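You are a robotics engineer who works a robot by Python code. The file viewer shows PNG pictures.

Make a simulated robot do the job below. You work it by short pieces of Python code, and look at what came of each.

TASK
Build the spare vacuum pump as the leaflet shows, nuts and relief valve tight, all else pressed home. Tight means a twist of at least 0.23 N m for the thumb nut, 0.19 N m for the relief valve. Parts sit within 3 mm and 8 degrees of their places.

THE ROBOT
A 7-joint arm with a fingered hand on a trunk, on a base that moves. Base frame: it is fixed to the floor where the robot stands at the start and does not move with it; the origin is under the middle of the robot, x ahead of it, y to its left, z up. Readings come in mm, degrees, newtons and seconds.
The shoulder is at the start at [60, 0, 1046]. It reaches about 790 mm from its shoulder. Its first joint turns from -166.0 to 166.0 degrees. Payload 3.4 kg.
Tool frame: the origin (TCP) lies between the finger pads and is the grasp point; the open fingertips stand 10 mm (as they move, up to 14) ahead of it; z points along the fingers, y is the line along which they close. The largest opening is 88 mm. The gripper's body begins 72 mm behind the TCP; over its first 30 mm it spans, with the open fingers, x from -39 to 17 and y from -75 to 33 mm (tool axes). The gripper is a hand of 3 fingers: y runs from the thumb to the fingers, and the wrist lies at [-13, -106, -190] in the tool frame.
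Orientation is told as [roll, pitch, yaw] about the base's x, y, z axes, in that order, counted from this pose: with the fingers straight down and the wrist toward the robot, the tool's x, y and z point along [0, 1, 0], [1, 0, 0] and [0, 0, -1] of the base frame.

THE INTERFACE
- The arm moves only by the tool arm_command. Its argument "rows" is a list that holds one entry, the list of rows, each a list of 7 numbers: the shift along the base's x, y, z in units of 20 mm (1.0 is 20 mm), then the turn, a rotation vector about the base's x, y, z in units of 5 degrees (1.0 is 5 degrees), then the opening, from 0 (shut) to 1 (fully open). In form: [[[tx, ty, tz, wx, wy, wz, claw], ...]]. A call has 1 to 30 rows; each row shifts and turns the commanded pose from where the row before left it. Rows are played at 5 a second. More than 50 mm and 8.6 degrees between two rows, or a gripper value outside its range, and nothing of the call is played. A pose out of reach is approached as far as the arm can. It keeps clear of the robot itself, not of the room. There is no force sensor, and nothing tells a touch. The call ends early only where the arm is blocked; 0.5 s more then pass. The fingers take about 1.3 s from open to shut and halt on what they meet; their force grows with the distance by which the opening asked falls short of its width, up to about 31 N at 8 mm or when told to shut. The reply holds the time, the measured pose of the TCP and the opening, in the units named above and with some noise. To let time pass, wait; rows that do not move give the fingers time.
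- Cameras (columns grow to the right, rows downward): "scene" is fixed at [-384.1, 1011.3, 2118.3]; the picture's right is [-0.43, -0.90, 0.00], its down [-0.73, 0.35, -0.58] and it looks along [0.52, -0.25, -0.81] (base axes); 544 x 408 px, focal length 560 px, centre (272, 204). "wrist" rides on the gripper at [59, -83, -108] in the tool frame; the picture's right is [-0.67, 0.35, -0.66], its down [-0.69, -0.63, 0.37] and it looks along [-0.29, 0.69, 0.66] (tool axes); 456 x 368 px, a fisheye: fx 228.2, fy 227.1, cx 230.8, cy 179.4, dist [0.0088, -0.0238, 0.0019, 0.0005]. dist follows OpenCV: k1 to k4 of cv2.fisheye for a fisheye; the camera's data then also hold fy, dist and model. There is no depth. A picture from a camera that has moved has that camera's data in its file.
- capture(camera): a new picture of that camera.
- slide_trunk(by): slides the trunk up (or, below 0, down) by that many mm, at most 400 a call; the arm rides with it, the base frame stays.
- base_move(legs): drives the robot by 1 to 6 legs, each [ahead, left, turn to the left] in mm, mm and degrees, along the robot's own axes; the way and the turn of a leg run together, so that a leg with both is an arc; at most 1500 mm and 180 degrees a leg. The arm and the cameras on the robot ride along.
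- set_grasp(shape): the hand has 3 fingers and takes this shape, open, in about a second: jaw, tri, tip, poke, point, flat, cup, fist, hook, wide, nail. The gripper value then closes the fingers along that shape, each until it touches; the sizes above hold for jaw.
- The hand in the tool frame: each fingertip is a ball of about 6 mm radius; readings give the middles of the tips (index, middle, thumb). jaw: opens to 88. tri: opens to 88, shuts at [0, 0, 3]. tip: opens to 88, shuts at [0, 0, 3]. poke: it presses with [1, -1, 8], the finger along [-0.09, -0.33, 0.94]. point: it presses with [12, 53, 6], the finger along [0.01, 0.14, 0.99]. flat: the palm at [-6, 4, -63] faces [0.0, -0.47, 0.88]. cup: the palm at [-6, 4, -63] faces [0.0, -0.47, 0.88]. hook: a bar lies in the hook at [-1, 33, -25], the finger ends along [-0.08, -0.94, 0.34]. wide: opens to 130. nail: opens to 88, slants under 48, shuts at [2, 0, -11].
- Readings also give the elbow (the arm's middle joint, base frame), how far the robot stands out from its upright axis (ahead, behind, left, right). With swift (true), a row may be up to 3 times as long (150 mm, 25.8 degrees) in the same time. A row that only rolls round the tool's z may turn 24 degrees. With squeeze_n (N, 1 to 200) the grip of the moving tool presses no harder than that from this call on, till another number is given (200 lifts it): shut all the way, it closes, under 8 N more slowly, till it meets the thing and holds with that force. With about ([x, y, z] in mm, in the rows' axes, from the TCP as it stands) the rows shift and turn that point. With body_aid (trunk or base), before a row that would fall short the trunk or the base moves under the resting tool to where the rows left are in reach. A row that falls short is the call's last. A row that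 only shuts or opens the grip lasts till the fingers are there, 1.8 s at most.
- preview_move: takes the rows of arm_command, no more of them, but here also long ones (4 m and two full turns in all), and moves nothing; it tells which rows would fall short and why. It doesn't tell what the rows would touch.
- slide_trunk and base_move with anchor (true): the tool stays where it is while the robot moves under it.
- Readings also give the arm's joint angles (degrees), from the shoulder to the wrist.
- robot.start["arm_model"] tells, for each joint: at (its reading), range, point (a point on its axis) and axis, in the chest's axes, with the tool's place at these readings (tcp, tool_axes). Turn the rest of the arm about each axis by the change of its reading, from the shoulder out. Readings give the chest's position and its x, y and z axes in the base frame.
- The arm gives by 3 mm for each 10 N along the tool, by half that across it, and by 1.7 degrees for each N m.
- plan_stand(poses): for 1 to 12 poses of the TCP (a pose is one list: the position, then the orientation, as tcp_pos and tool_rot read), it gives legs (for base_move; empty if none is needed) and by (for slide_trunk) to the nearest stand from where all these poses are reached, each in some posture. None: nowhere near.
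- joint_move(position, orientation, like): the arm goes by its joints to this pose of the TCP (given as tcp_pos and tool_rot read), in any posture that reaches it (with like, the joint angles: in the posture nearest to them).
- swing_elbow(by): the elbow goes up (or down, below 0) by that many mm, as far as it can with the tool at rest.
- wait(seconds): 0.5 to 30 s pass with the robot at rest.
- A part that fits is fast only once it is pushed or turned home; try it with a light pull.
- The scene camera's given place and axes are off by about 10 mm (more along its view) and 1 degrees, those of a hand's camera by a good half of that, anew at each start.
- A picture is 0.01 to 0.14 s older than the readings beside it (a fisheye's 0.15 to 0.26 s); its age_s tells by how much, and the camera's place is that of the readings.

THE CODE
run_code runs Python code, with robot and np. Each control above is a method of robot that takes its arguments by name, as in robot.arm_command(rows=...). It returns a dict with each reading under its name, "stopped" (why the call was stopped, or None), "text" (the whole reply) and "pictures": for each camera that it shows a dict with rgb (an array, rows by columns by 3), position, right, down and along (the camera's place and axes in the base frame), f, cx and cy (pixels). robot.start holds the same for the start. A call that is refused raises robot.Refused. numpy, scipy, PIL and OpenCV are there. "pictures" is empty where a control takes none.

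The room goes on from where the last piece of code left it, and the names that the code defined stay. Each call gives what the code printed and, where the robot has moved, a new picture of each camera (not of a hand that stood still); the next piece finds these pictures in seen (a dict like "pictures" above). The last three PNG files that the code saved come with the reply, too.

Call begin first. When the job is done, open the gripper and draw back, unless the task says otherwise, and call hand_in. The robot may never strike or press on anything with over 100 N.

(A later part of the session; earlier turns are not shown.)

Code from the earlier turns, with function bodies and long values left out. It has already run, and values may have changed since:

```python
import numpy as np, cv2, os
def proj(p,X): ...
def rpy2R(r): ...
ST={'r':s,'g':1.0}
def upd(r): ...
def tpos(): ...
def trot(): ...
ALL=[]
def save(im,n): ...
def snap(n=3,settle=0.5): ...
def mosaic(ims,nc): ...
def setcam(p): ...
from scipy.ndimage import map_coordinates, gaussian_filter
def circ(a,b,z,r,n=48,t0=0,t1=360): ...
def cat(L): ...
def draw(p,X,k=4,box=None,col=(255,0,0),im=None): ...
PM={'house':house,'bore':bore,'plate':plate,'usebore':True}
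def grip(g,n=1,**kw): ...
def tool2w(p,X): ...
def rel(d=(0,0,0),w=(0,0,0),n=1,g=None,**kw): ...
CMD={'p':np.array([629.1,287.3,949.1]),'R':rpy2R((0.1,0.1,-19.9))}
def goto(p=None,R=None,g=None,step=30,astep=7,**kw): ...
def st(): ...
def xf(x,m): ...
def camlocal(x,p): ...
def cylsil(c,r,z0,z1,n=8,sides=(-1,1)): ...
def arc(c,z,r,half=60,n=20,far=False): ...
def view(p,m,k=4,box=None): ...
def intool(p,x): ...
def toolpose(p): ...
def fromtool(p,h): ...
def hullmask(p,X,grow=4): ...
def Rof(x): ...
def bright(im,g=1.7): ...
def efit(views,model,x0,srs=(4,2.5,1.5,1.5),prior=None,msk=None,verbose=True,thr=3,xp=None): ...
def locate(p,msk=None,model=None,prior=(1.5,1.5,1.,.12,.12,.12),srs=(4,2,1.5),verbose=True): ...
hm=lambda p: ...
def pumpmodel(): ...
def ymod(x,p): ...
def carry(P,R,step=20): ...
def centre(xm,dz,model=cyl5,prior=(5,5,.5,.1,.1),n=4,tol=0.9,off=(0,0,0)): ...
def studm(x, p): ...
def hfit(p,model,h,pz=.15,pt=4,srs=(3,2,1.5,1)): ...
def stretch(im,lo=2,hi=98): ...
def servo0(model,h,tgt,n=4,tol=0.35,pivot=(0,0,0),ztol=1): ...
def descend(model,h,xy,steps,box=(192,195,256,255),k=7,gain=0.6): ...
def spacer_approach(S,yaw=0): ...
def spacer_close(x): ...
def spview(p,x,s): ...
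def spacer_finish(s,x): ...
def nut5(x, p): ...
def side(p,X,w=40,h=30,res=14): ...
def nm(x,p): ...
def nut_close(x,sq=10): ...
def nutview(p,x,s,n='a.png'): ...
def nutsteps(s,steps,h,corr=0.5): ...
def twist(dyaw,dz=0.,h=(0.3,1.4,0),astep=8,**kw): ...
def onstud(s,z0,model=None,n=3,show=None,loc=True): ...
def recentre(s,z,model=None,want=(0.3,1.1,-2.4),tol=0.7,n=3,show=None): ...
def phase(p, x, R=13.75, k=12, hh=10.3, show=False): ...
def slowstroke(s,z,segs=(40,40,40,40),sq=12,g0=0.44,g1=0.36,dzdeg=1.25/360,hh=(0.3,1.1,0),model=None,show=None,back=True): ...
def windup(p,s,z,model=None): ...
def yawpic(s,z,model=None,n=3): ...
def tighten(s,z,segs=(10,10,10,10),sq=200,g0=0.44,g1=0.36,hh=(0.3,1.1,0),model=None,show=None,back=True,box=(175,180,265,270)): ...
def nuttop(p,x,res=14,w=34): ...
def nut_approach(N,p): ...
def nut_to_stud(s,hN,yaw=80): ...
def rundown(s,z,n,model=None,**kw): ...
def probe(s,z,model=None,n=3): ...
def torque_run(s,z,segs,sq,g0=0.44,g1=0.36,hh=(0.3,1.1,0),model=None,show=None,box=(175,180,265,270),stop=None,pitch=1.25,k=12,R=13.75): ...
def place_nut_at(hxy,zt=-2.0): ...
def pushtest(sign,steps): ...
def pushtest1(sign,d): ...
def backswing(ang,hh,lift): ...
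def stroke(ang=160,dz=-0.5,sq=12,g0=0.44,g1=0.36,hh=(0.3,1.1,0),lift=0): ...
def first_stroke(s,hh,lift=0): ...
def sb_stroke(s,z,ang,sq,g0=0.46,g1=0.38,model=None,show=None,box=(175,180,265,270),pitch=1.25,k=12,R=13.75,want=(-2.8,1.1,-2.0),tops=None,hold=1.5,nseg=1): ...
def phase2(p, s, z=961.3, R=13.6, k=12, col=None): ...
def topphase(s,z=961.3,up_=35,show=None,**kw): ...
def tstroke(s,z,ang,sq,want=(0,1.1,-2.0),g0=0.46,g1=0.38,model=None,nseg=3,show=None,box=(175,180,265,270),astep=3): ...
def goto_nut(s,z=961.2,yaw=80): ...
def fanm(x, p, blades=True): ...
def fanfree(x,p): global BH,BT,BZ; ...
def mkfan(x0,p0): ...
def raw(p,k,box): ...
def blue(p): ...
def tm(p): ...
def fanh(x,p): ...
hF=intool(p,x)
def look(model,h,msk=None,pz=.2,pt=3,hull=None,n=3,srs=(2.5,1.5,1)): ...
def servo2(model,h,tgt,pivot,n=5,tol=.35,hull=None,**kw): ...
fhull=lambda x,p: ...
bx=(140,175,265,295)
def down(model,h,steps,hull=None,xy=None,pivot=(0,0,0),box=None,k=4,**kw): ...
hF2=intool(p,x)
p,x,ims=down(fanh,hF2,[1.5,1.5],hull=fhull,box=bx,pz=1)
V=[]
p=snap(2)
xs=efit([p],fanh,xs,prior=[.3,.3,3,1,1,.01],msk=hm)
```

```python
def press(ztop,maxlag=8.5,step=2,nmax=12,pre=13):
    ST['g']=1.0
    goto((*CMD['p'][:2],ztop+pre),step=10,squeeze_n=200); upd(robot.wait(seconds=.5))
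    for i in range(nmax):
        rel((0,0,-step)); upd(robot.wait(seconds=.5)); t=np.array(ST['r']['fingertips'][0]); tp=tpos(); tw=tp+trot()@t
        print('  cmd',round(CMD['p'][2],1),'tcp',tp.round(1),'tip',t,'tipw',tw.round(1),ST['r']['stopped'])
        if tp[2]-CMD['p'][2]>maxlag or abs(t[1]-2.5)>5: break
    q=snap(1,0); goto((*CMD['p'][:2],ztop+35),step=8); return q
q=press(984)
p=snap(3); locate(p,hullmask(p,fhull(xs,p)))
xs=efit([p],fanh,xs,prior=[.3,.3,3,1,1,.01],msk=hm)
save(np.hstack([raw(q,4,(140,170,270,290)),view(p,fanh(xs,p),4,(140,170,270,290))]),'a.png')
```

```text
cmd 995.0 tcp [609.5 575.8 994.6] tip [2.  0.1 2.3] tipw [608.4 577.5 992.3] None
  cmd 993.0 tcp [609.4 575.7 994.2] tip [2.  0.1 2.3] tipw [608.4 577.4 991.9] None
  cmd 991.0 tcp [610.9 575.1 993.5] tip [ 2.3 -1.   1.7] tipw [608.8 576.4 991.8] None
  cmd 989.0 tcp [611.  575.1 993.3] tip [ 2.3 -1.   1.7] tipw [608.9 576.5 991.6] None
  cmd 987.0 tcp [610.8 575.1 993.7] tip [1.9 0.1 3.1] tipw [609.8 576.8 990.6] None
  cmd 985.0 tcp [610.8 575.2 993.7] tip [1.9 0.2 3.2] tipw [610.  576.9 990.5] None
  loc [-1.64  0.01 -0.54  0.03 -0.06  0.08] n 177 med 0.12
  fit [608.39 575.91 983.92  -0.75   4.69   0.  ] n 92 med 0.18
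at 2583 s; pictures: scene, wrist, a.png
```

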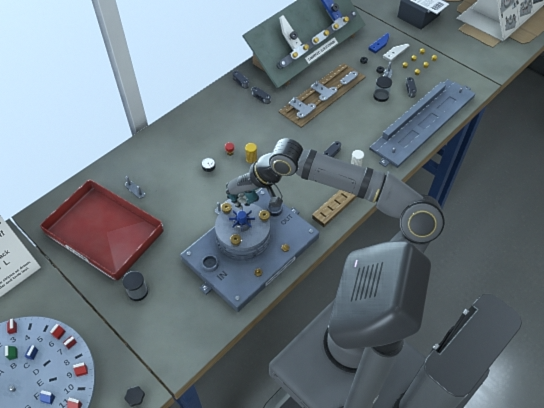

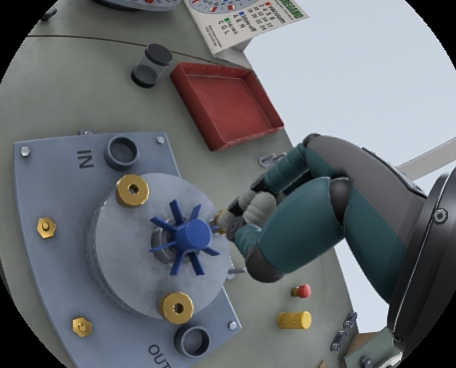

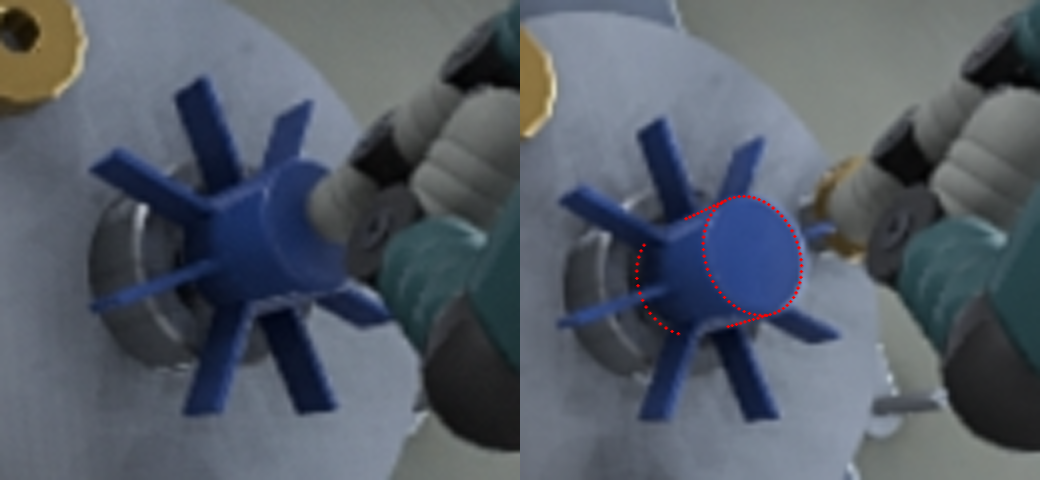

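```python
def bladeang(p,x):
    b=blue(p)['fl'][...,0]; t=np.radians(np.arange(0,360,.5)); 
    pr=np.mean([map_coordinates(b,proj(p,x[:3]+np.c_[r*np.cos(t),r*np.sin(t),0*t+z])[:,::-1].T,order=1) for r in(27,29,31) for z in(-17,-19.5,-22)],0)
    return np.degrees(np.angle((pr*np.exp(8j*t)).sum()))/8
print('blade',bladeang(p,xs))
upd(robot.set_grasp(shape='tri')); grip(0.45,2)
p,xx=centre(np.r_[xs[:3],0,0,0],-5.3,model=fanh,prior=(5,5,.2,.1,.1,.01))
grip(0.32,2); grip(0,1,squeeze_n=10); grip(0,3); st()
h=intool(p,xx)
p,x=look(fanh,h,hull=fhull,pz=.3); h=intool(p,x); print(x,h[0])
p,x,ims=down(fanh,h,[-1,-1,-1],hull=fhull,box=bx,pz=1)
save(mosaic(ims,3),'a.png')
```

```text
blade -0.1530305530550156
  part [610.06 575.52 983.86] d [  0.01   0.52 -38.15] tips [[6.4, 25.8, 2.9], [0.1, -25.9, 2.3]]
  part [608.29 576.47 984.02] d [-0.11  0.86  0.68] tips [[6.4, 25.8, 2.9], [0.1, -25.9, 2.3]]
t 2591.2 pos [608.46 576.31 980.6 ] err [-0.6   0.37 -0.25] rpy [-0.1 -0.2 34.7] w 19.3 tri J [96.0, 45.9, 113.8, 113.1, -34.7, 52.9, -10.7] tips [[6.9, 13.1, 2.8], [-7.6, 15.2, 3.6], [0.0, -16.0, 1.4]]
[608.06 575.76 984.48   0.6    0.37   0.02] [ 0.63  0.59 -2.87]
  tcp 980.6 cmd 981.9 part [606.97 575.29 986.81   2.24   1.64] pv [606.97 575.29] h [ 0.86 -0.54 -5.2 ] [[6.9, 13.1, 2.8], [0.0, -16.0, 1.4]]
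  tcp 982.0 cmd 982.9 part [607.41 575.54 986.51   1.78   1.42] pv [607.41 575.54] h [ 0.8  -0.2  -4.19] [[8.8, 14.3, 3.0], [0.0, -16.0, 1.4]]
  tcp 982.3 cmd 983.9 part [605.86 575.75 987.34  -0.45  -1.03] pv [605.86 575.75] h [ 1.77 -1.64 -4.69] [[8.8, 14.3, 3.0], [0.1, -16.2, 2.2]]
at 2594 s; pictures: scene, wrist, a.png
```

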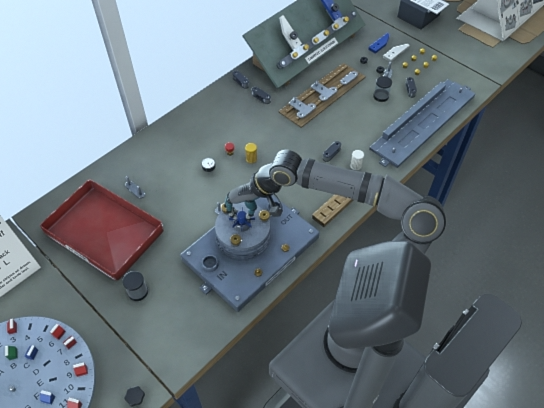

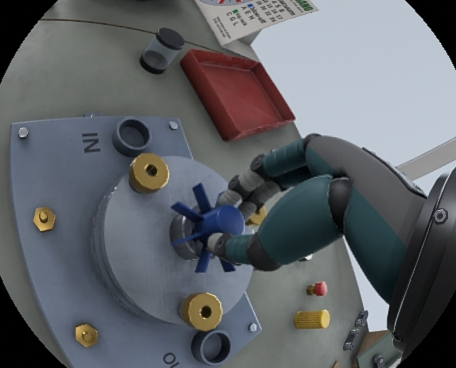

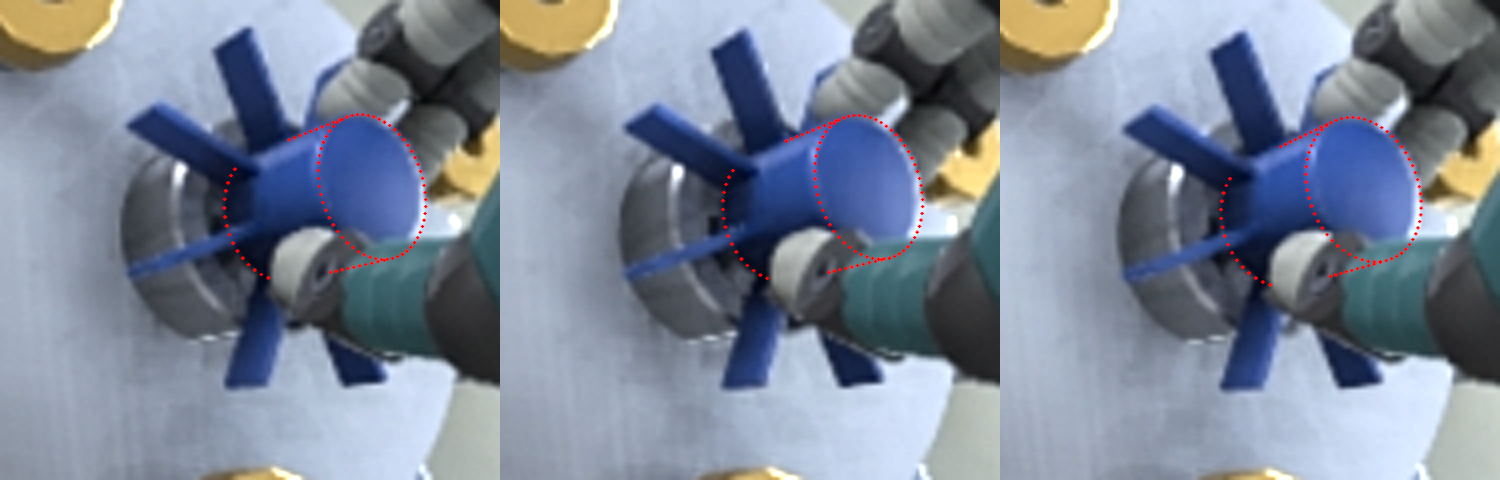

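```python
for q in ALL[-4:]:
    print(round(q['tp'][2],1),efit([q],fanh,np.r_[608.3,575.8,984,0,0,0],prior=[.05,.05,3,.2,.2,.01],msk=tm,verbose=False,srs=(2.5,1.5,1))[:3])
rel((0,0,-3),n=2); grip(0.45,3); rel((0,0,40),n=4)
upd(robot.set_grasp(shape='poke')); q=press(984,maxlag=7,step=3)
p=snap(3); locate(p,hullmask(p,fhull(xs,p)))
xs=efit([p],fanh,np.r_[608.3,575.8,984,0,0,0],prior=[.05,.05,3,.2,.2,.01],msk=hm); print('blade',bladeang(p,xs))
```

```text
980.6 [608.3  575.81 984.18]
980.6 [608.3  575.82 984.18]
982.0 [608.29 575.83 985.36]
982.3 [608.3  575.84 984.11]
  cmd 994.0 tcp [609.2 577.3 995.3] tip [ 2.3 -0.8  3.5] tipw [607.2 578.8 991.8] None
  cmd 991.0 tcp [609.7 575.9 993.3] tip [ 1.8 -0.3  2.2] tipw [608.5 577.3 991.1] None
  cmd 988.0 tcp [609.9 576.3 993.3] tip [ 1.8 -0.3  2.2] tipw [608.7 577.6 991.1] None
  cmd 985.0 tcp [610.4 576.3 992.6] tip [ 2.6 -1.7  2.4] tipw [607.5 577.5 990.2] None
  loc [-0.82 -0.3  -0.03  0.06 -0.05  0.1 ] n 177 med 0.13
  fit [608.29 575.83 985.09  -0.11   0.08   0.  ] n 94 med 0.28
blade -0.19355789284768485
at 2608 s; pictures: scene, wrist
```

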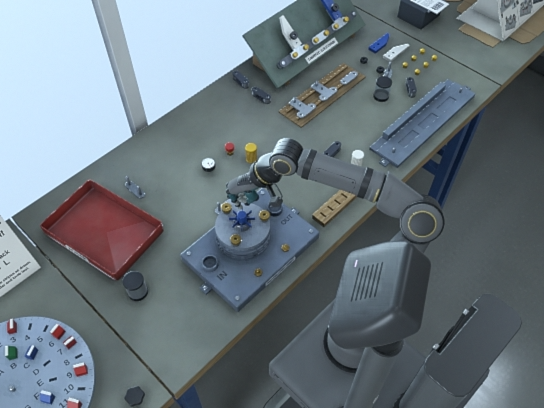

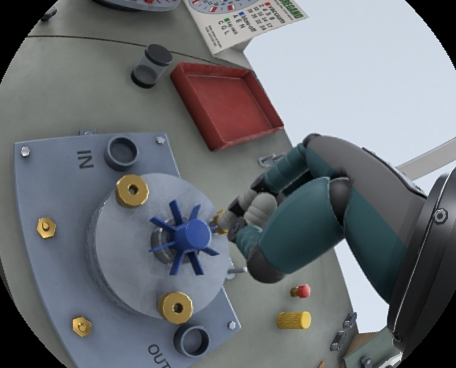

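```python
goto((*CMD['p'][:2],1040)); upd(robot.set_grasp(shape='tri')); grip(0.6,1)
carry((590,330,1030),rpy2R((0,0,-10)))
carry((563,163,950),rpy2R((0,0,-40)))
p=snap(3); st()
xw=efit([p],ymod,np.r_[563,162.8,905.5,16,53.8,15.4],prior=[6,6,1,.3,1,.3],msk=hm)
save(bright(view(p,ymod(xw,p),6),1.),'a.png')
```

```text
J [116.  42. 108.  97. -40.  60.   1.] clear 172 hub
J [107.  41.  78.  88. -50.  48.  16.] clear 145 white
t 2617.4 pos [564.05 164.27 951.  ] err [1.05 1.27 1.  ] rpy [  0.   -0.3 -40.2] w 53.0 tri J [106.6, 41.3, 78.0, 87.9, -50.8, 47.6, 17.1] tips [[7.8, 31.8, 4.1], [-7.9, 32.5, 3.3], [1.0, -33.0, 3.2]]
  fit [563.4  163.44 906.48  16.4   52.86  16.11] n 72 med 0.13
at 2617 s; pictures: scene, wrist, a.png
```

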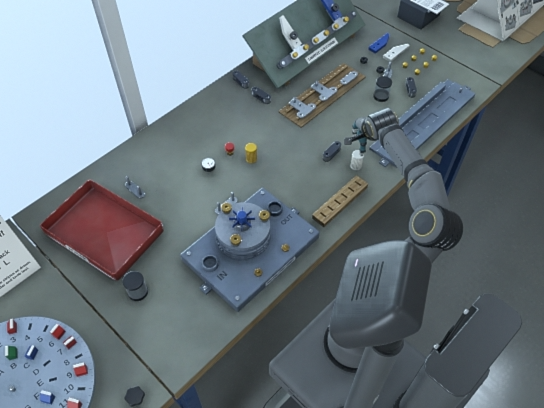

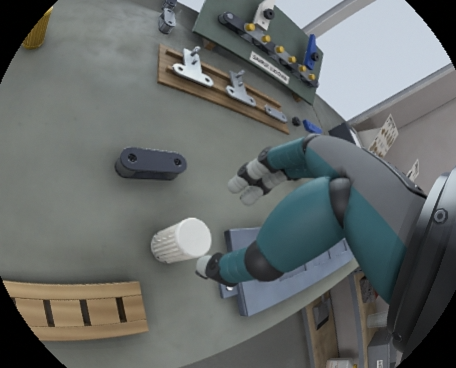

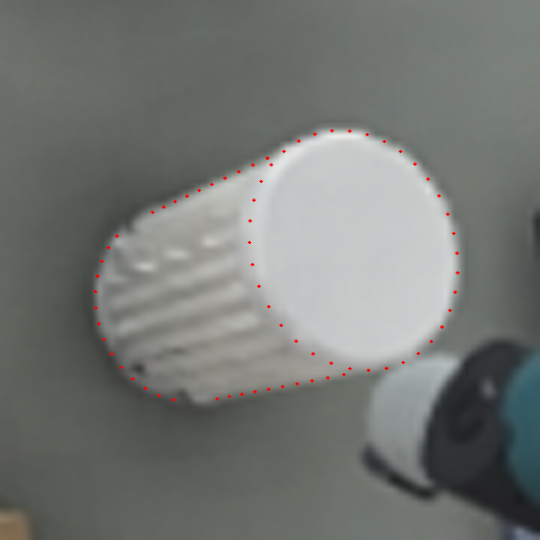

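```python
VW=[p]
for yw,P in ((5,(563,163,935)),(-80,(563,163,935))):
    if carry(P,rpy2R((0,0,yw))): VW.append(snap(3))
xw=efit(VW,ymod,xw,prior=[6,6,3,1,3,1],msk=hm)
save(mosaic([view(q,ymod(xw,q),5,(130,180,240,290)) for q in VW],3),'a.png')
carry((563,163,935),rpy2R((0,0,-40)))
```

```text
J [101.  65.  90.  69. -44.  69. -39.] clear 131 white
J [ 86.  29.  56.  88. -60.  56.  67.] clear 131 white
  fit [563.3  162.57 905.3   16.58  53.38  16.14] n 202 med 0.18
J [107.  41.  75.  90. -50.  45.  16.] clear 131 white
at 2629 s; pictures: scene, wrist, a.png
```

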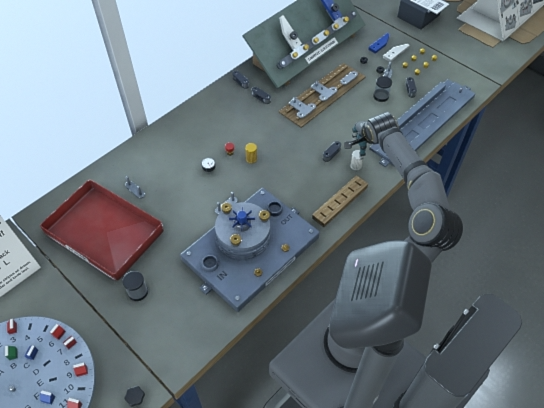

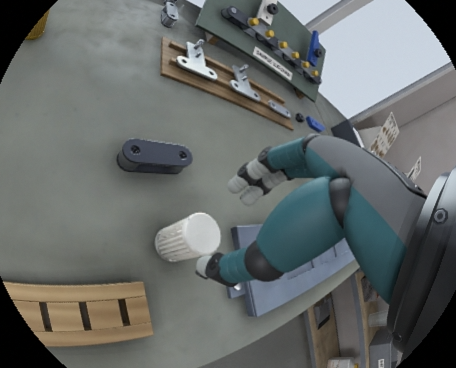

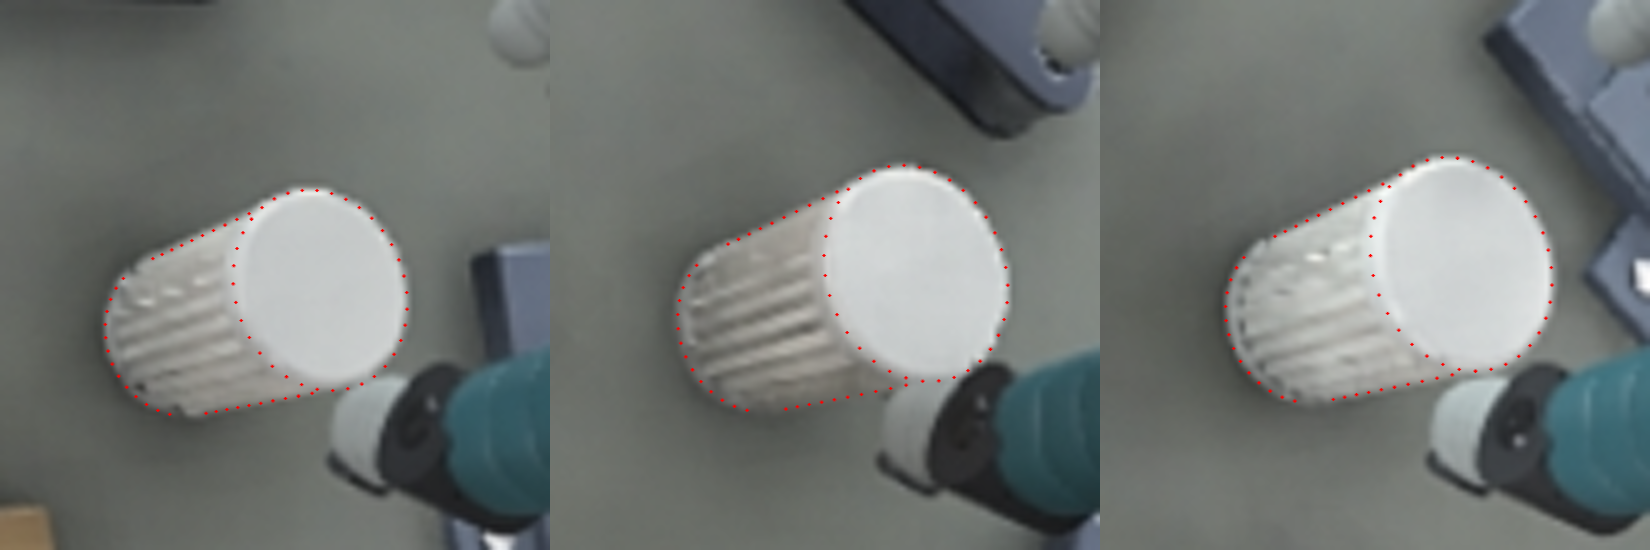

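```python
def mkf(r,hh,rb):
    def m(x,p):
        c=camlocal(x,p); return xf(x,cat([circ(0,0,0,r,48),arc(c,-hh,rb,65,18),cylsil(c,rb,-hh+2,-8,14)]))
    return m
wm=mkf(16.5,53.6,16.1)
grip(0.55,1)
p,x=centre(np.r_[xw[:3],0,0,0],-7,model=wm,prior=(5,5,.2,.1,.1,.01))
grip(0.42,2); grip(0,1,squeeze_n=10); grip(0,3); st()
p=snap(3); x=efit([p],wm,x,prior=[5,5,.2,2,2,.01],msk=tm); hW=intool(p,x); print(hW[0])
rel((0,0,12),n=3); p=snap(3); x=efit([p],wm,fromtool(p,hW),prior=[5,5,.2,5,5,.01],msk=tm); print(intool(p,x)[0]); st()
save(view(p,wm(x,p),6,(150,170,270,290)),'a.png')
```

```text
part [563.19 162.28 905.38] d [ -0.31   0.14 -33.82] tips [[6.3, 29.5, 3.7], [-0.2, -29.6, 3.0]]
  part [563.17 161.74 905.17] d [ 0.68 -0.08  0.15] tips [[6.3, 29.5, 3.7], [-0.2, -29.6, 3.0]]
t 2635.2 pos [562.35 162.02 900.7 ] err [-0.34 -1.12 -0.48] rpy [  0.1  -0.4 -40.1] w 26.2 tri J [105.8, 42.9, 73.0, 93.3, -54.7, 40.1, 20.3] tips [[6.7, 19.2, 4.3], [-7.8, 19.4, 3.3], [0.4, -19.3, 1.3]]
  fit [563.03 162.09 905.21  -1.25   0.47  -0.  ] n 73 med 0.09
[ 0.09  0.34 -3.98]
  fit [563.71 164.17 917.23  -1.84   0.94   0.03] n 68 med 0.12
[ 0.26  0.19 -4.01]
t 2637.5 pos [563.85 163.17 912.4 ] err [ 1.16  0.03 -0.78] rpy [  0.1  -0.4 -40.1] w 26.2 tri J [106.0, 42.3, 74.1, 92.1, -53.4, 41.7, 19.4] tips [[6.7, 19.2, 4.3], [-7.8, 19.4, 3.3], [0.4, -19.3, 1.3]]
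at 2637 s; pictures: scene, wrist, a.png
```

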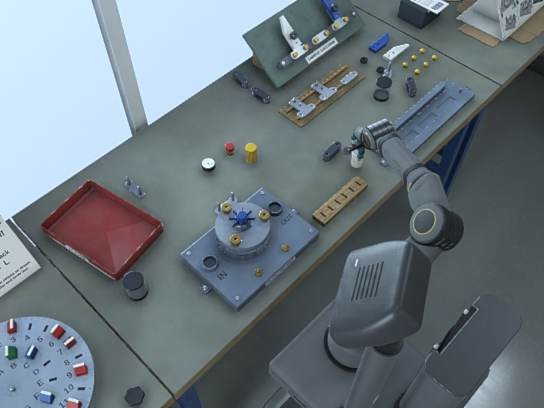

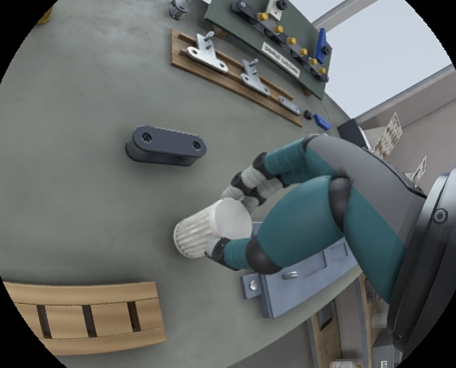

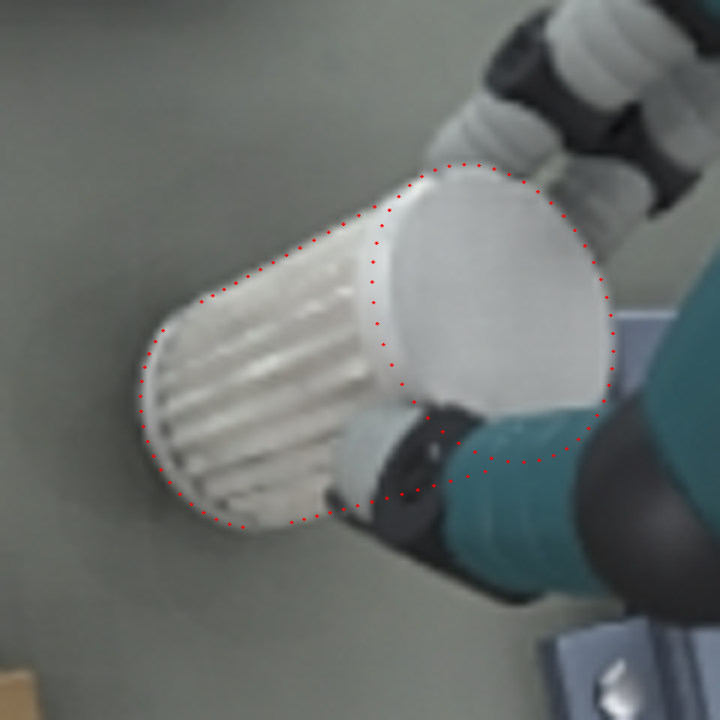

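```python
hW=intool(p,x); ST['ptop']=985
goto((*CMD['p'][:2],1070),step=20)
carry((600,450,1070),rpy2R((0,0,-10))); carry((607.7,692.8,1070),rpy2R((0,0,10)))
carry((607.7,692.8,985),rpy2R((0,0,10)))
p,x=look(wm,hW,pt=5); print(x,intool(p,x)[0],p['off']); st()
sk=lambda x,p: cat([circ(x[0],x[1],x[2],x[3],40),circ(x[0],x[1],x[2],x[4],40)])
xk=efit([p],sk,np.r_[607.7,692.8,898.7,20,17],prior=[3,3,.2,1,1],msk=hullmask(p,wm(x,p)[0]),srs=(2,1.5,1))
bx=(125,180,275,310)
save(np.hstack([bright(view(p,cat([wm(x,p),sk(xk,p)]),5,bx),1.3),bright(raw(p,5,bx),1.8)]),'a.png')
```

```text
J [127.  28. 127. 102. -30.  60.  12.] clear 176 table
J [108.  17. 138. 100. -25.  58.  24.] clear 176 table
J [102.  19. 131. 116. -34.  44.  33.] clear 119 hub
[606.24 691.26 987.94   1.7    0.03  49.83] [-0.43  0.13 -4.13] [-0.14 -2.12 -2.28  0.01  0.02 -0.04]
t 2648.4 pos [606.13 694.3  985.7 ] err [-1.57  1.5   0.7 ] rpy [ 0.1 -0.5  9.8] w 26.4 tri J [99.3, 20.5, 129.4, 115.8, -37.2, 45.1, 35.6] tips [[7.4, 18.0, 3.0], [-8.4, 18.4, 3.7], [0.1, -20.3, 1.5]]
  fit [606.08 692.1  898.7   19.82  16.89] n 52 med 0.11
at 2648 s; pictures: scene, wrist, a.png
```

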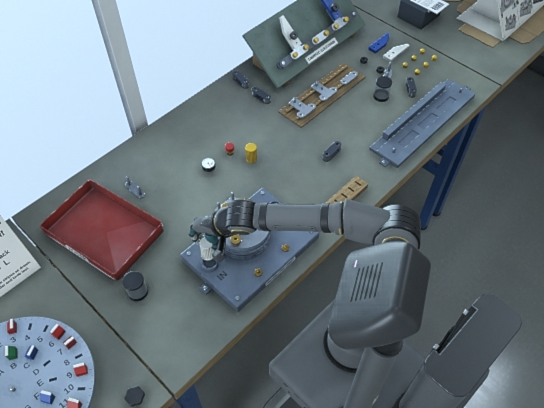

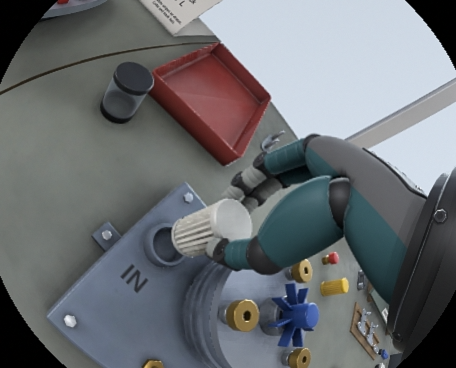

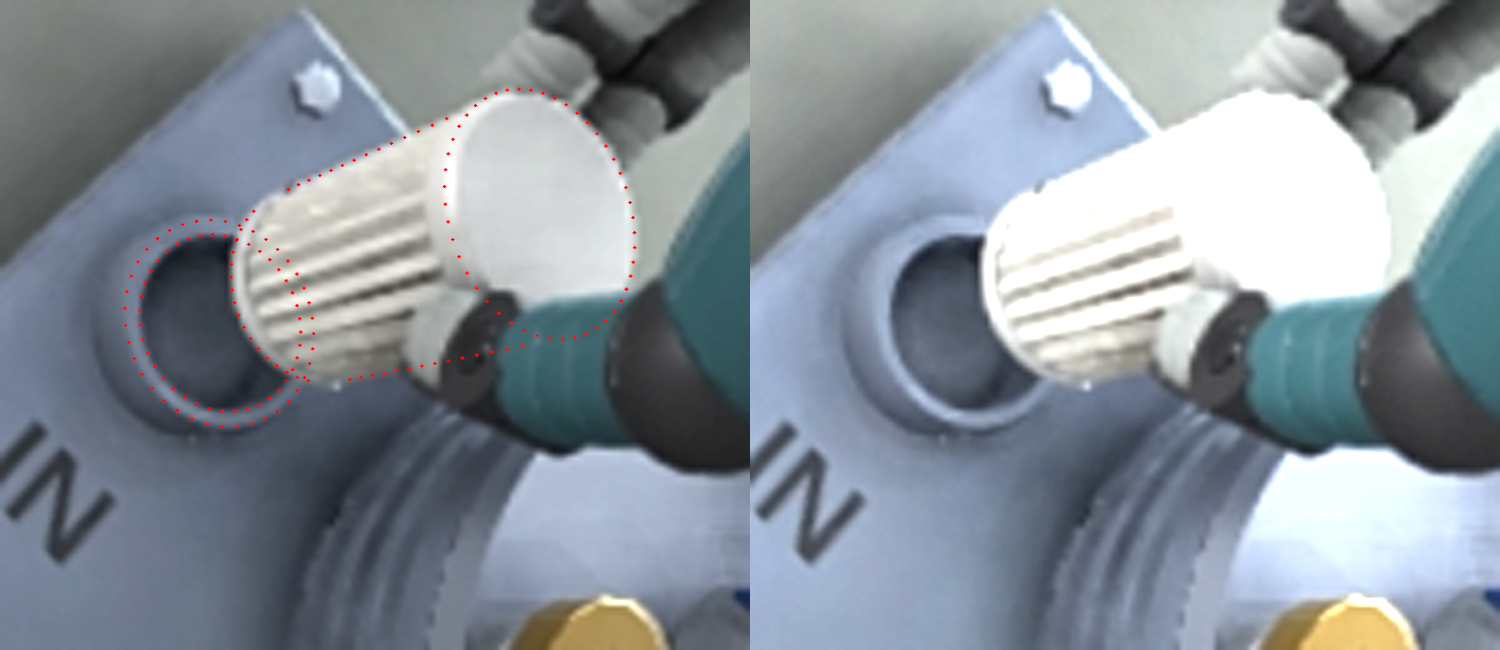

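```python
print(PM)
X=pumpmodel()[0]
im1=draw(p,X,3,(30,160,330,368))
q=dict(p); setcam(q); im2=draw(q,X,3,(30,160,330,368))
xk=efit([q],sk,np.r_[607.7,692.8,898.7,20,17],prior=[3,3,.2,1,1],msk=hullmask(p,wm(x,p)[0]),srs=(2,1.5,1))
save(np.hstack([im1,im2]),'a.png')
```

```text
{'house': array([608.09, 575.76, 929.84,  69.76]), 'bore': array([613.04, 575.79, 929.87,  41.71]), 'plate': array([582.13, 575.83, 882.54, 211.44, 301.15,   0.16]), 'usebore': False, 'usehouse': False, 'cover': array([608.3 , 575.55, 938.8 ,  70.2 ])}
  fit [607.44 693.71 898.7   20.03  17.09] n 51 med 0.1
at 2648 s; pictures: a.png
```

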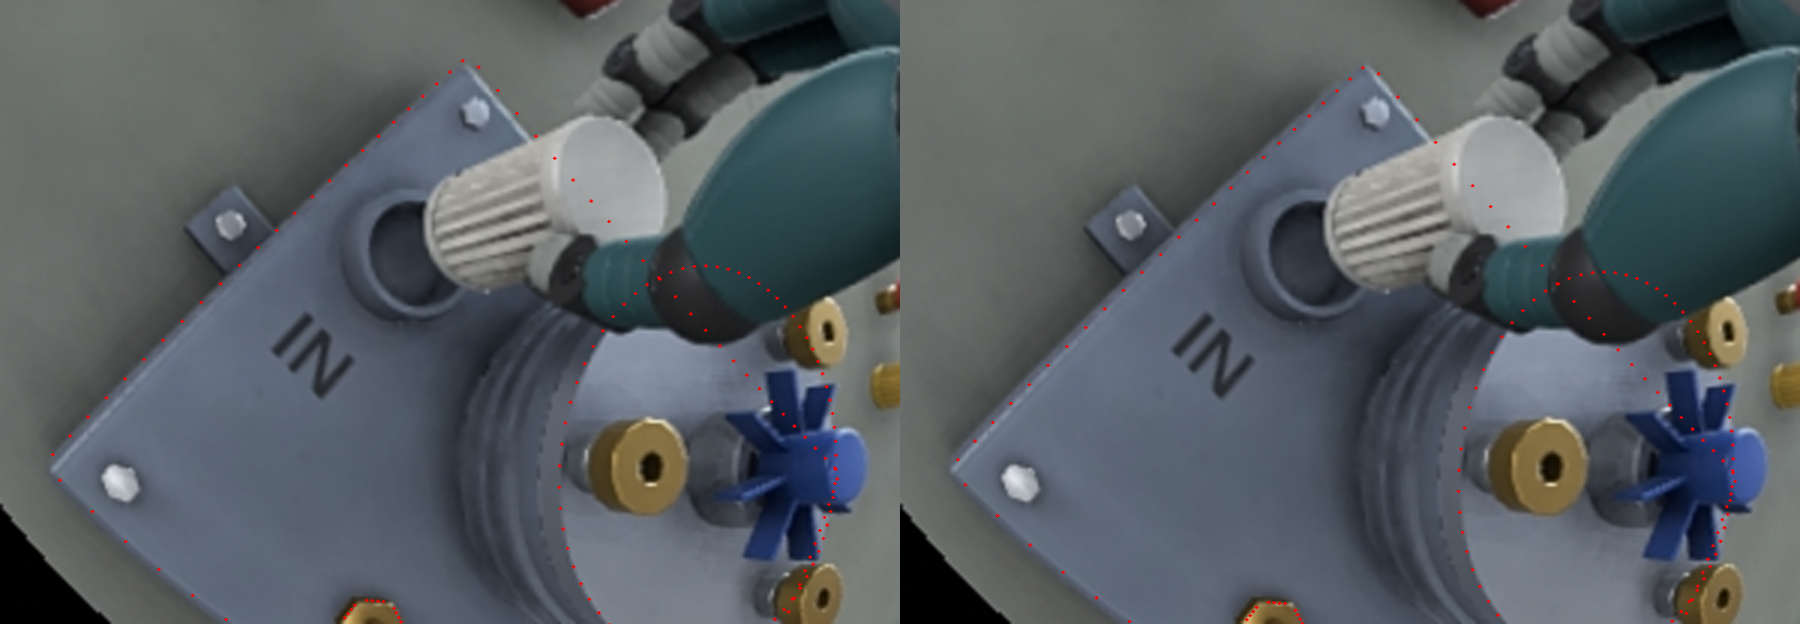

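```python
def look3(model,h,tm_,t0,tprior,pz=.2,pt=5,n=3,msk=None,hull=None,srs=(2.5,1.5,1),tsrs=(2.5,1.5,1)):
    p=snap(n); x=efit([p],model,fromtool(p,h),prior=[3,3,pz,pt,pt,.01],msk=msk or tm,srs=srs,verbose=False)
    t=efit([p],tm_,np.array(t0,float),prior=tprior,msk=hullmask(p,model(x,p)[0] if hull is None else hull(x,p),3),srs=tsrs,verbose=False)
    return p,x,t
def servo3(model,h,tm_,t0,tprior,gap,pivot,n=5,tol=.35,ltol=1.0,**kw):
    for i in range(n):
        p,x,t=look3(model,h,tm_,t0,tprior,**kw); pv=x[:3]+Rof(x)@np.array(pivot,float); d=t[:3]+[0,0,gap]-pv
        print('  part',x[:5],'tgt',t[:5],'d',d,'h',intool(p,x)[0])
        tl=np.hypot(*x[3:5])
        if (np.hypot(*d[:2])<tol and abs(d[2])<1 and tl<ltol) or i==n-1: break
        w=np.zeros(3)
        if tl>=ltol:
            w=-np.r_[x[3:5],0]*0.8; r=pv-toolpose(p)[0]; d=d-np.cross(np.radians(w),r)
        rel(d*(1 if np.linalg.norm(d)>3 or tl>=ltol else 0.8),w,n=max(int(np.ceil(np.linalg.norm(d)/8)),int(tl/2)+1))
        t0=np.r_[t[:2],np.array(t0)[2:]]
    return p,x,t
SK0=np.r_[607.7,693.2,898.7,20,17]; SKP=[3,3,.05,.1,.1]
p,x,t=servo3(wm,hW,sk,SK0,SKP,22,(0,0,-53.6))
im=[bright(view(p,cat([wm(x,p),sk(t,p)]),5,bx),1.3)]
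hW=intool(p,x)
p,x,t=servo3(wm,hW,sk,np.r_[t[:2],SK0[2:]],[1,1,.05,.05,.05],5,(0,0,-53.6),ltol=1.5)
save(np.hstack(im+[bright(view(p,cat([wm(x,p),sk(t,p)]),5,bx),1.3)]),'a.png')
```

```text
part [606.45 693.42 990.37   1.7    0.02] tgt [607.4  693.74 898.7   20.03  17.03] d [  0.96  -1.27 -16.1 ] h [-0.44  0.13 -4.13]
  part [607.11 694.26 973.47   0.89   0.07] tgt [608.3  694.63 898.7   19.95  17.07] d [ 1.26 -0.47  0.83] h [-0.21 -0.05 -4.12]
  part [608.91 694.17 973.12   0.78   0.14] tgt [607.82 694.83 898.7   19.91  17.02] d [-0.95 -0.07  1.18] h [-0.17  0.07 -4.09]
  part [608.76 693.73 975.03   0.79   0.09] tgt [608.03 694.41 898.7   19.94  17.05] d [-0.65 -0.05 -0.74] h [-0.17  0.02 -4.11]
  part [608.13 693.53 973.86   0.8    0.11] tgt [607.65 694.6  898.7   19.89  17.03] d [-0.38  0.32  0.43] h [-0.19  0.03 -4.08]
  part [608.17 693.56 974.06  -1.52  -0.35] tgt [607.69 694.65 898.7   19.98  17.01] d [ -0.81   2.51 -16.78] h [-0.09  0.07 -4.29]
  part [606.52 695.91 957.41  -0.72  -0.1 ] tgt [607.88 694.52 898.7   19.99  17.  ] d [ 1.27 -0.72 -0.11] h [-0.1   0.08 -4.27]
  part [607.44 694.54 957.2   -0.73  -0.06] tgt [607.81 694.06 898.7   19.98  17.01] d [0.31 0.2  0.09] h [-0.09  0.07 -4.28]
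  part [607.42 694.55 957.31  -0.71  -0.08] tgt [609.51 692.72 898.7   19.99  17.  ] d [ 2.01 -1.16 -0.01] h [-0.08  0.06 -4.28]
  part [610.04 694.05 957.58  -0.77  -0.05] tgt [610.92 692.39 898.7   19.99  17.  ] d [ 0.84 -0.94 -0.28] h [-0.04  0.06 -4.31]
at 2659 s; pictures: scene, wrist, a.png
```

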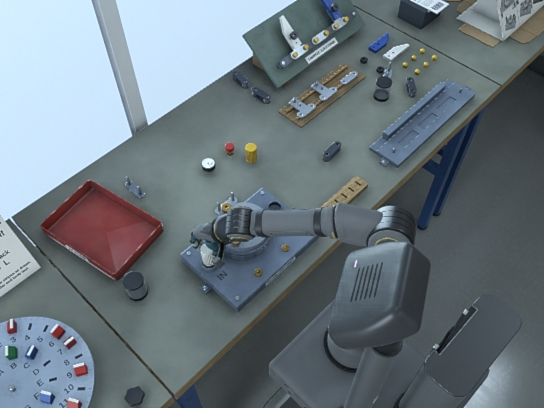

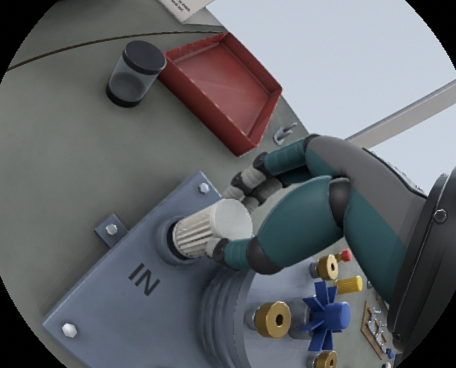

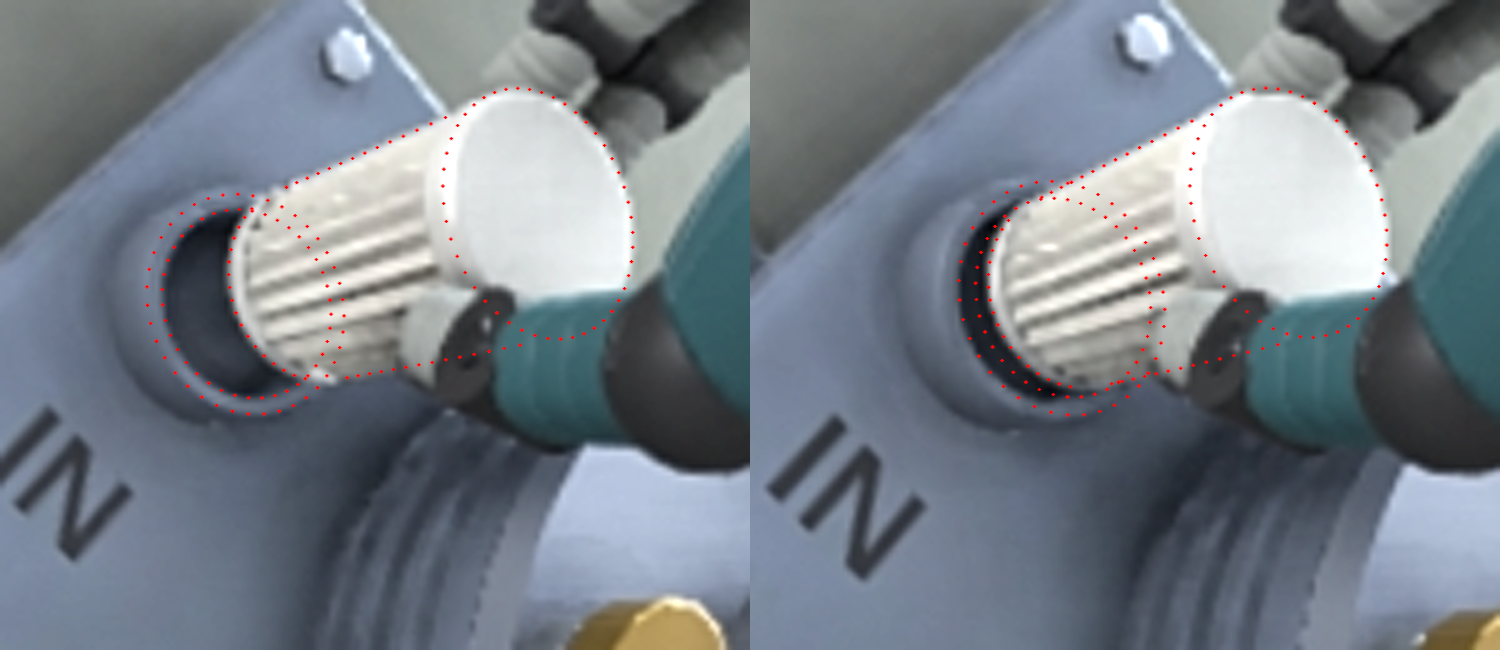

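```python
ski=lambda x,p: circ(x[0],x[1],x[2],x[3],72)
SKI=np.r_[607.8,694.5,898.7,17.0]
p,x,t=servo3(wm,hW,ski,SKI,[1,1,.05,.05],5,(0,0,-53.6),ltol=2,tsrs=(1.5,1))
im=[bright(view(p,cat([wm(x,p),ski(t,p)]),5,bx),1.3)]
hW=intool(p,x)
def down3(model,h,steps,box,k=4,pz=.5,pivot=(0,0,0),g=1.3,msk=None):
    ims=[]
    for dz in steps:
        rel((0,0,-dz),n=max(1,int(abs(dz)/2))); p=snap(2); x=efit([p],model,fromtool(p,h),prior=[3,3,pz,5,5,.01],msk=msk or tm,srs=(2.5,1.5,1),verbose=False)
        print('  tcp',round(p['tp'][2],1),'cmd',round(CMD['p'][2],1),'part',x[:5],'pv',x[:3]+Rof(x)@np.array(pivot,float),'h',intool(p,x)[0],p['tips'][[0,2]].tolist())
        ims.append(bright(view(p,model(x,p),k,box),g))
    return p,x,ims
p,x,ims=down3(wm,hW,[4,2.5],bx,5,pivot=(0,0,-53.6))
save(mosaic(im+ims,2),'a.png')
```

```text
part [609.81 694.39 957.38  -0.79  -0.27] tgt [608.01 694.04 898.7   17.  ] d [-2.05  0.38 -0.09] h [ 0.29 -0.03 -4.21]
  part [608.15 694.93 956.64  -0.7   -0.37] tgt [608.01 694.04 898.7   17.  ] d [-0.48 -0.23  0.65] h [ 0.27 -0.08 -4.23]
  part [609.36 694.01 957.74  -0.91  -0.11] tgt [608.33 694.32 898.7   17.  ] d [-1.13  1.17 -0.45] h [ 0.06  0.17 -4.24]
  part [606.78 694.23 956.99  -0.89  -0.21] tgt [607.99 694.54 898.7   17.  ] d [1.01 1.14 0.3 ] h [ 0.04  0.11 -4.24]
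  part [608.33 696.06 958.54  -0.98   0.01] tgt [607.53 694.48 898.7   17.  ] d [-0.79 -0.66 -1.25] h [ 0.05  0.22 -4.22]
  tcp 950.5 cmd 949.5 part [608.36 695.34 954.17  -1.04  -0.12] pv [608.47 694.37 900.58] h [ 0.16  0.03 -4.4 ] [[6.6, 18.6, 2.6], [0.4, -20.0, 1.6]]
  tcp 946.7 cmd 947.0 part [608.49 695.15 951.22  -1.11  -0.19] pv [608.67 694.11 897.63] h [ 0.15  0.07 -4.33] [[6.6, 18.6, 2.6], [0.4, -20.0, 1.6]]
at 2666 s; pictures: scene, wrist, a.png
```

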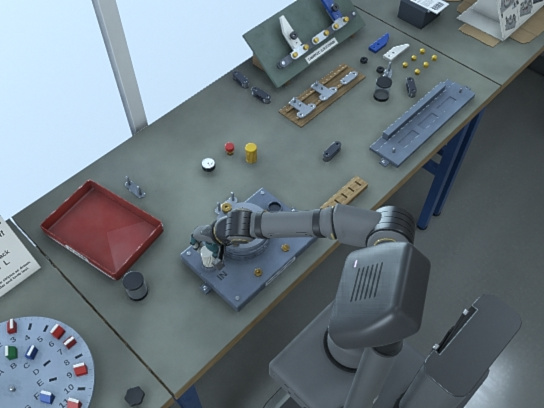

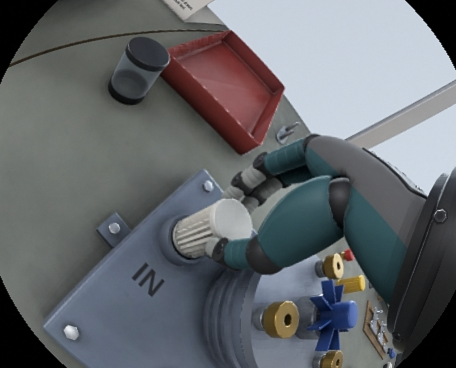

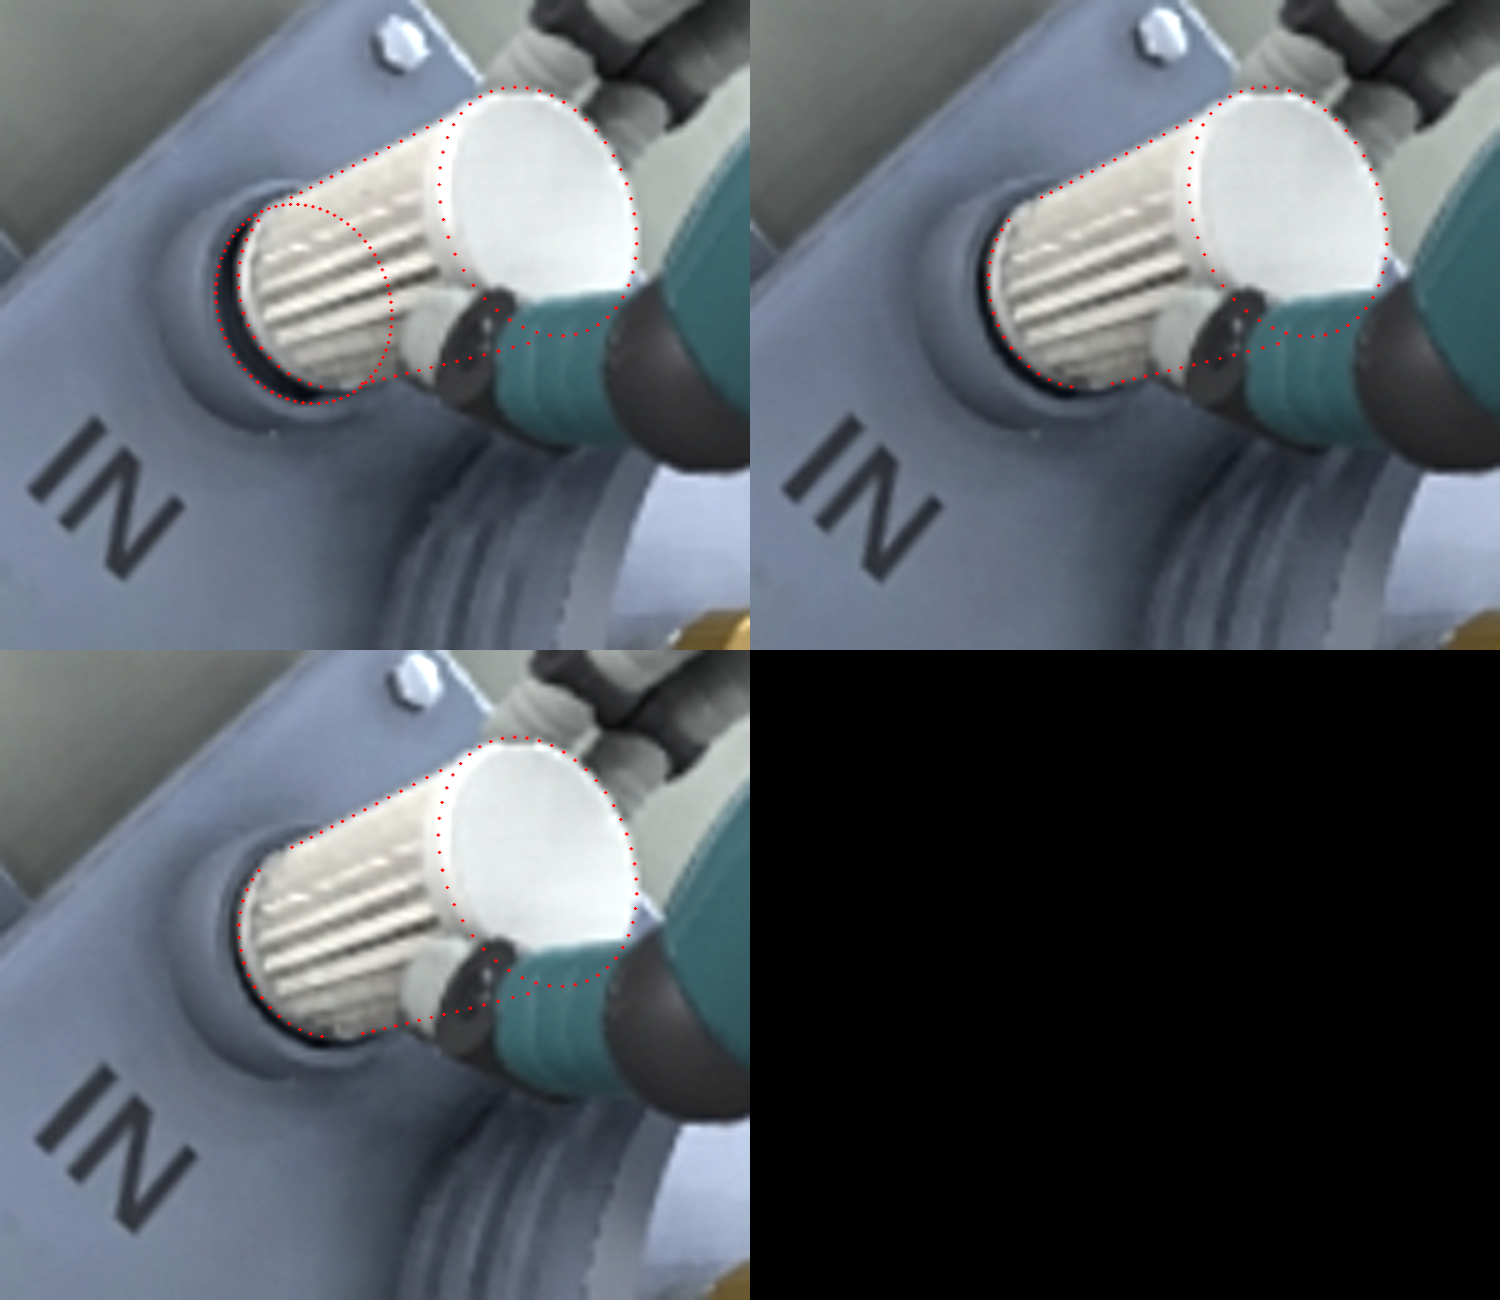

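```python
rel((-0.4,0,0))
def mkftop(r,rb):
    def m(x,p):
        c=camlocal(x,p); return xf(x,cat([circ(0,0,0,r,48),cylsil(c,rb,-36,-8,14)]))
    return m
wt=mkftop(16.5,16.1)
p,x,ims=down3(wt,hW,[2,2,3,3,2,2],bx,3,pivot=(0,0,-53.6))
save(mosaic(ims,3),'a.png')
```

```text
tcp 943.7 cmd 945.0 part [608.32 696.39 948.44  -0.91  -0.57] pv [608.85 695.53 894.85] h [-0.04  0.18 -4.1 ] [[6.6, 18.6, 2.6], [0.4, -20.0, 1.6]]
  tcp 942.4 cmd 943.0 part [608.63 694.97 946.87  -0.94  -0.5 ] pv [609.1  694.09 893.28] h [-0.02  0.25 -4.1 ] [[6.6, 18.6, 2.6], [0.4, -20.0, 1.6]]
  tcp 940.3 cmd 940.0 part [608.92 695.08 944.47  -0.98  -0.31] pv [609.21 694.16 890.88] h [ 0.04  0.16 -4.25] [[6.9, 17.9, 2.9], [-0.8, -19.1, 1.7]]
  tcp 936.8 cmd 937.0 part [609.27 694.86 942.06   0.84  -0.31] pv [609.56 695.64 888.47] h [-0.75  0.28 -4.18] [[6.9, 17.9, 2.9], [-0.8, -19.1, 1.7]]
  tcp 934.2 cmd 935.0 part [609.   694.26 938.89   0.59  -0.12] pv [609.11 694.82 885.29] h [-0.39  0.07 -4.36] [[6.9, 17.9, 2.9], [0.3, -19.7, 1.8]]
  tcp 932.3 cmd 933.0 part [608.22 695.16 936.83  -0.09  -0.46] pv [608.65 695.08 883.24] h [ 0.01  0.24 -4.14] [[6.9, 17.9, 2.9], [0.4, -19.8, 2.0]]
at 2673 s; pictures: scene, wrist, a.png
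```

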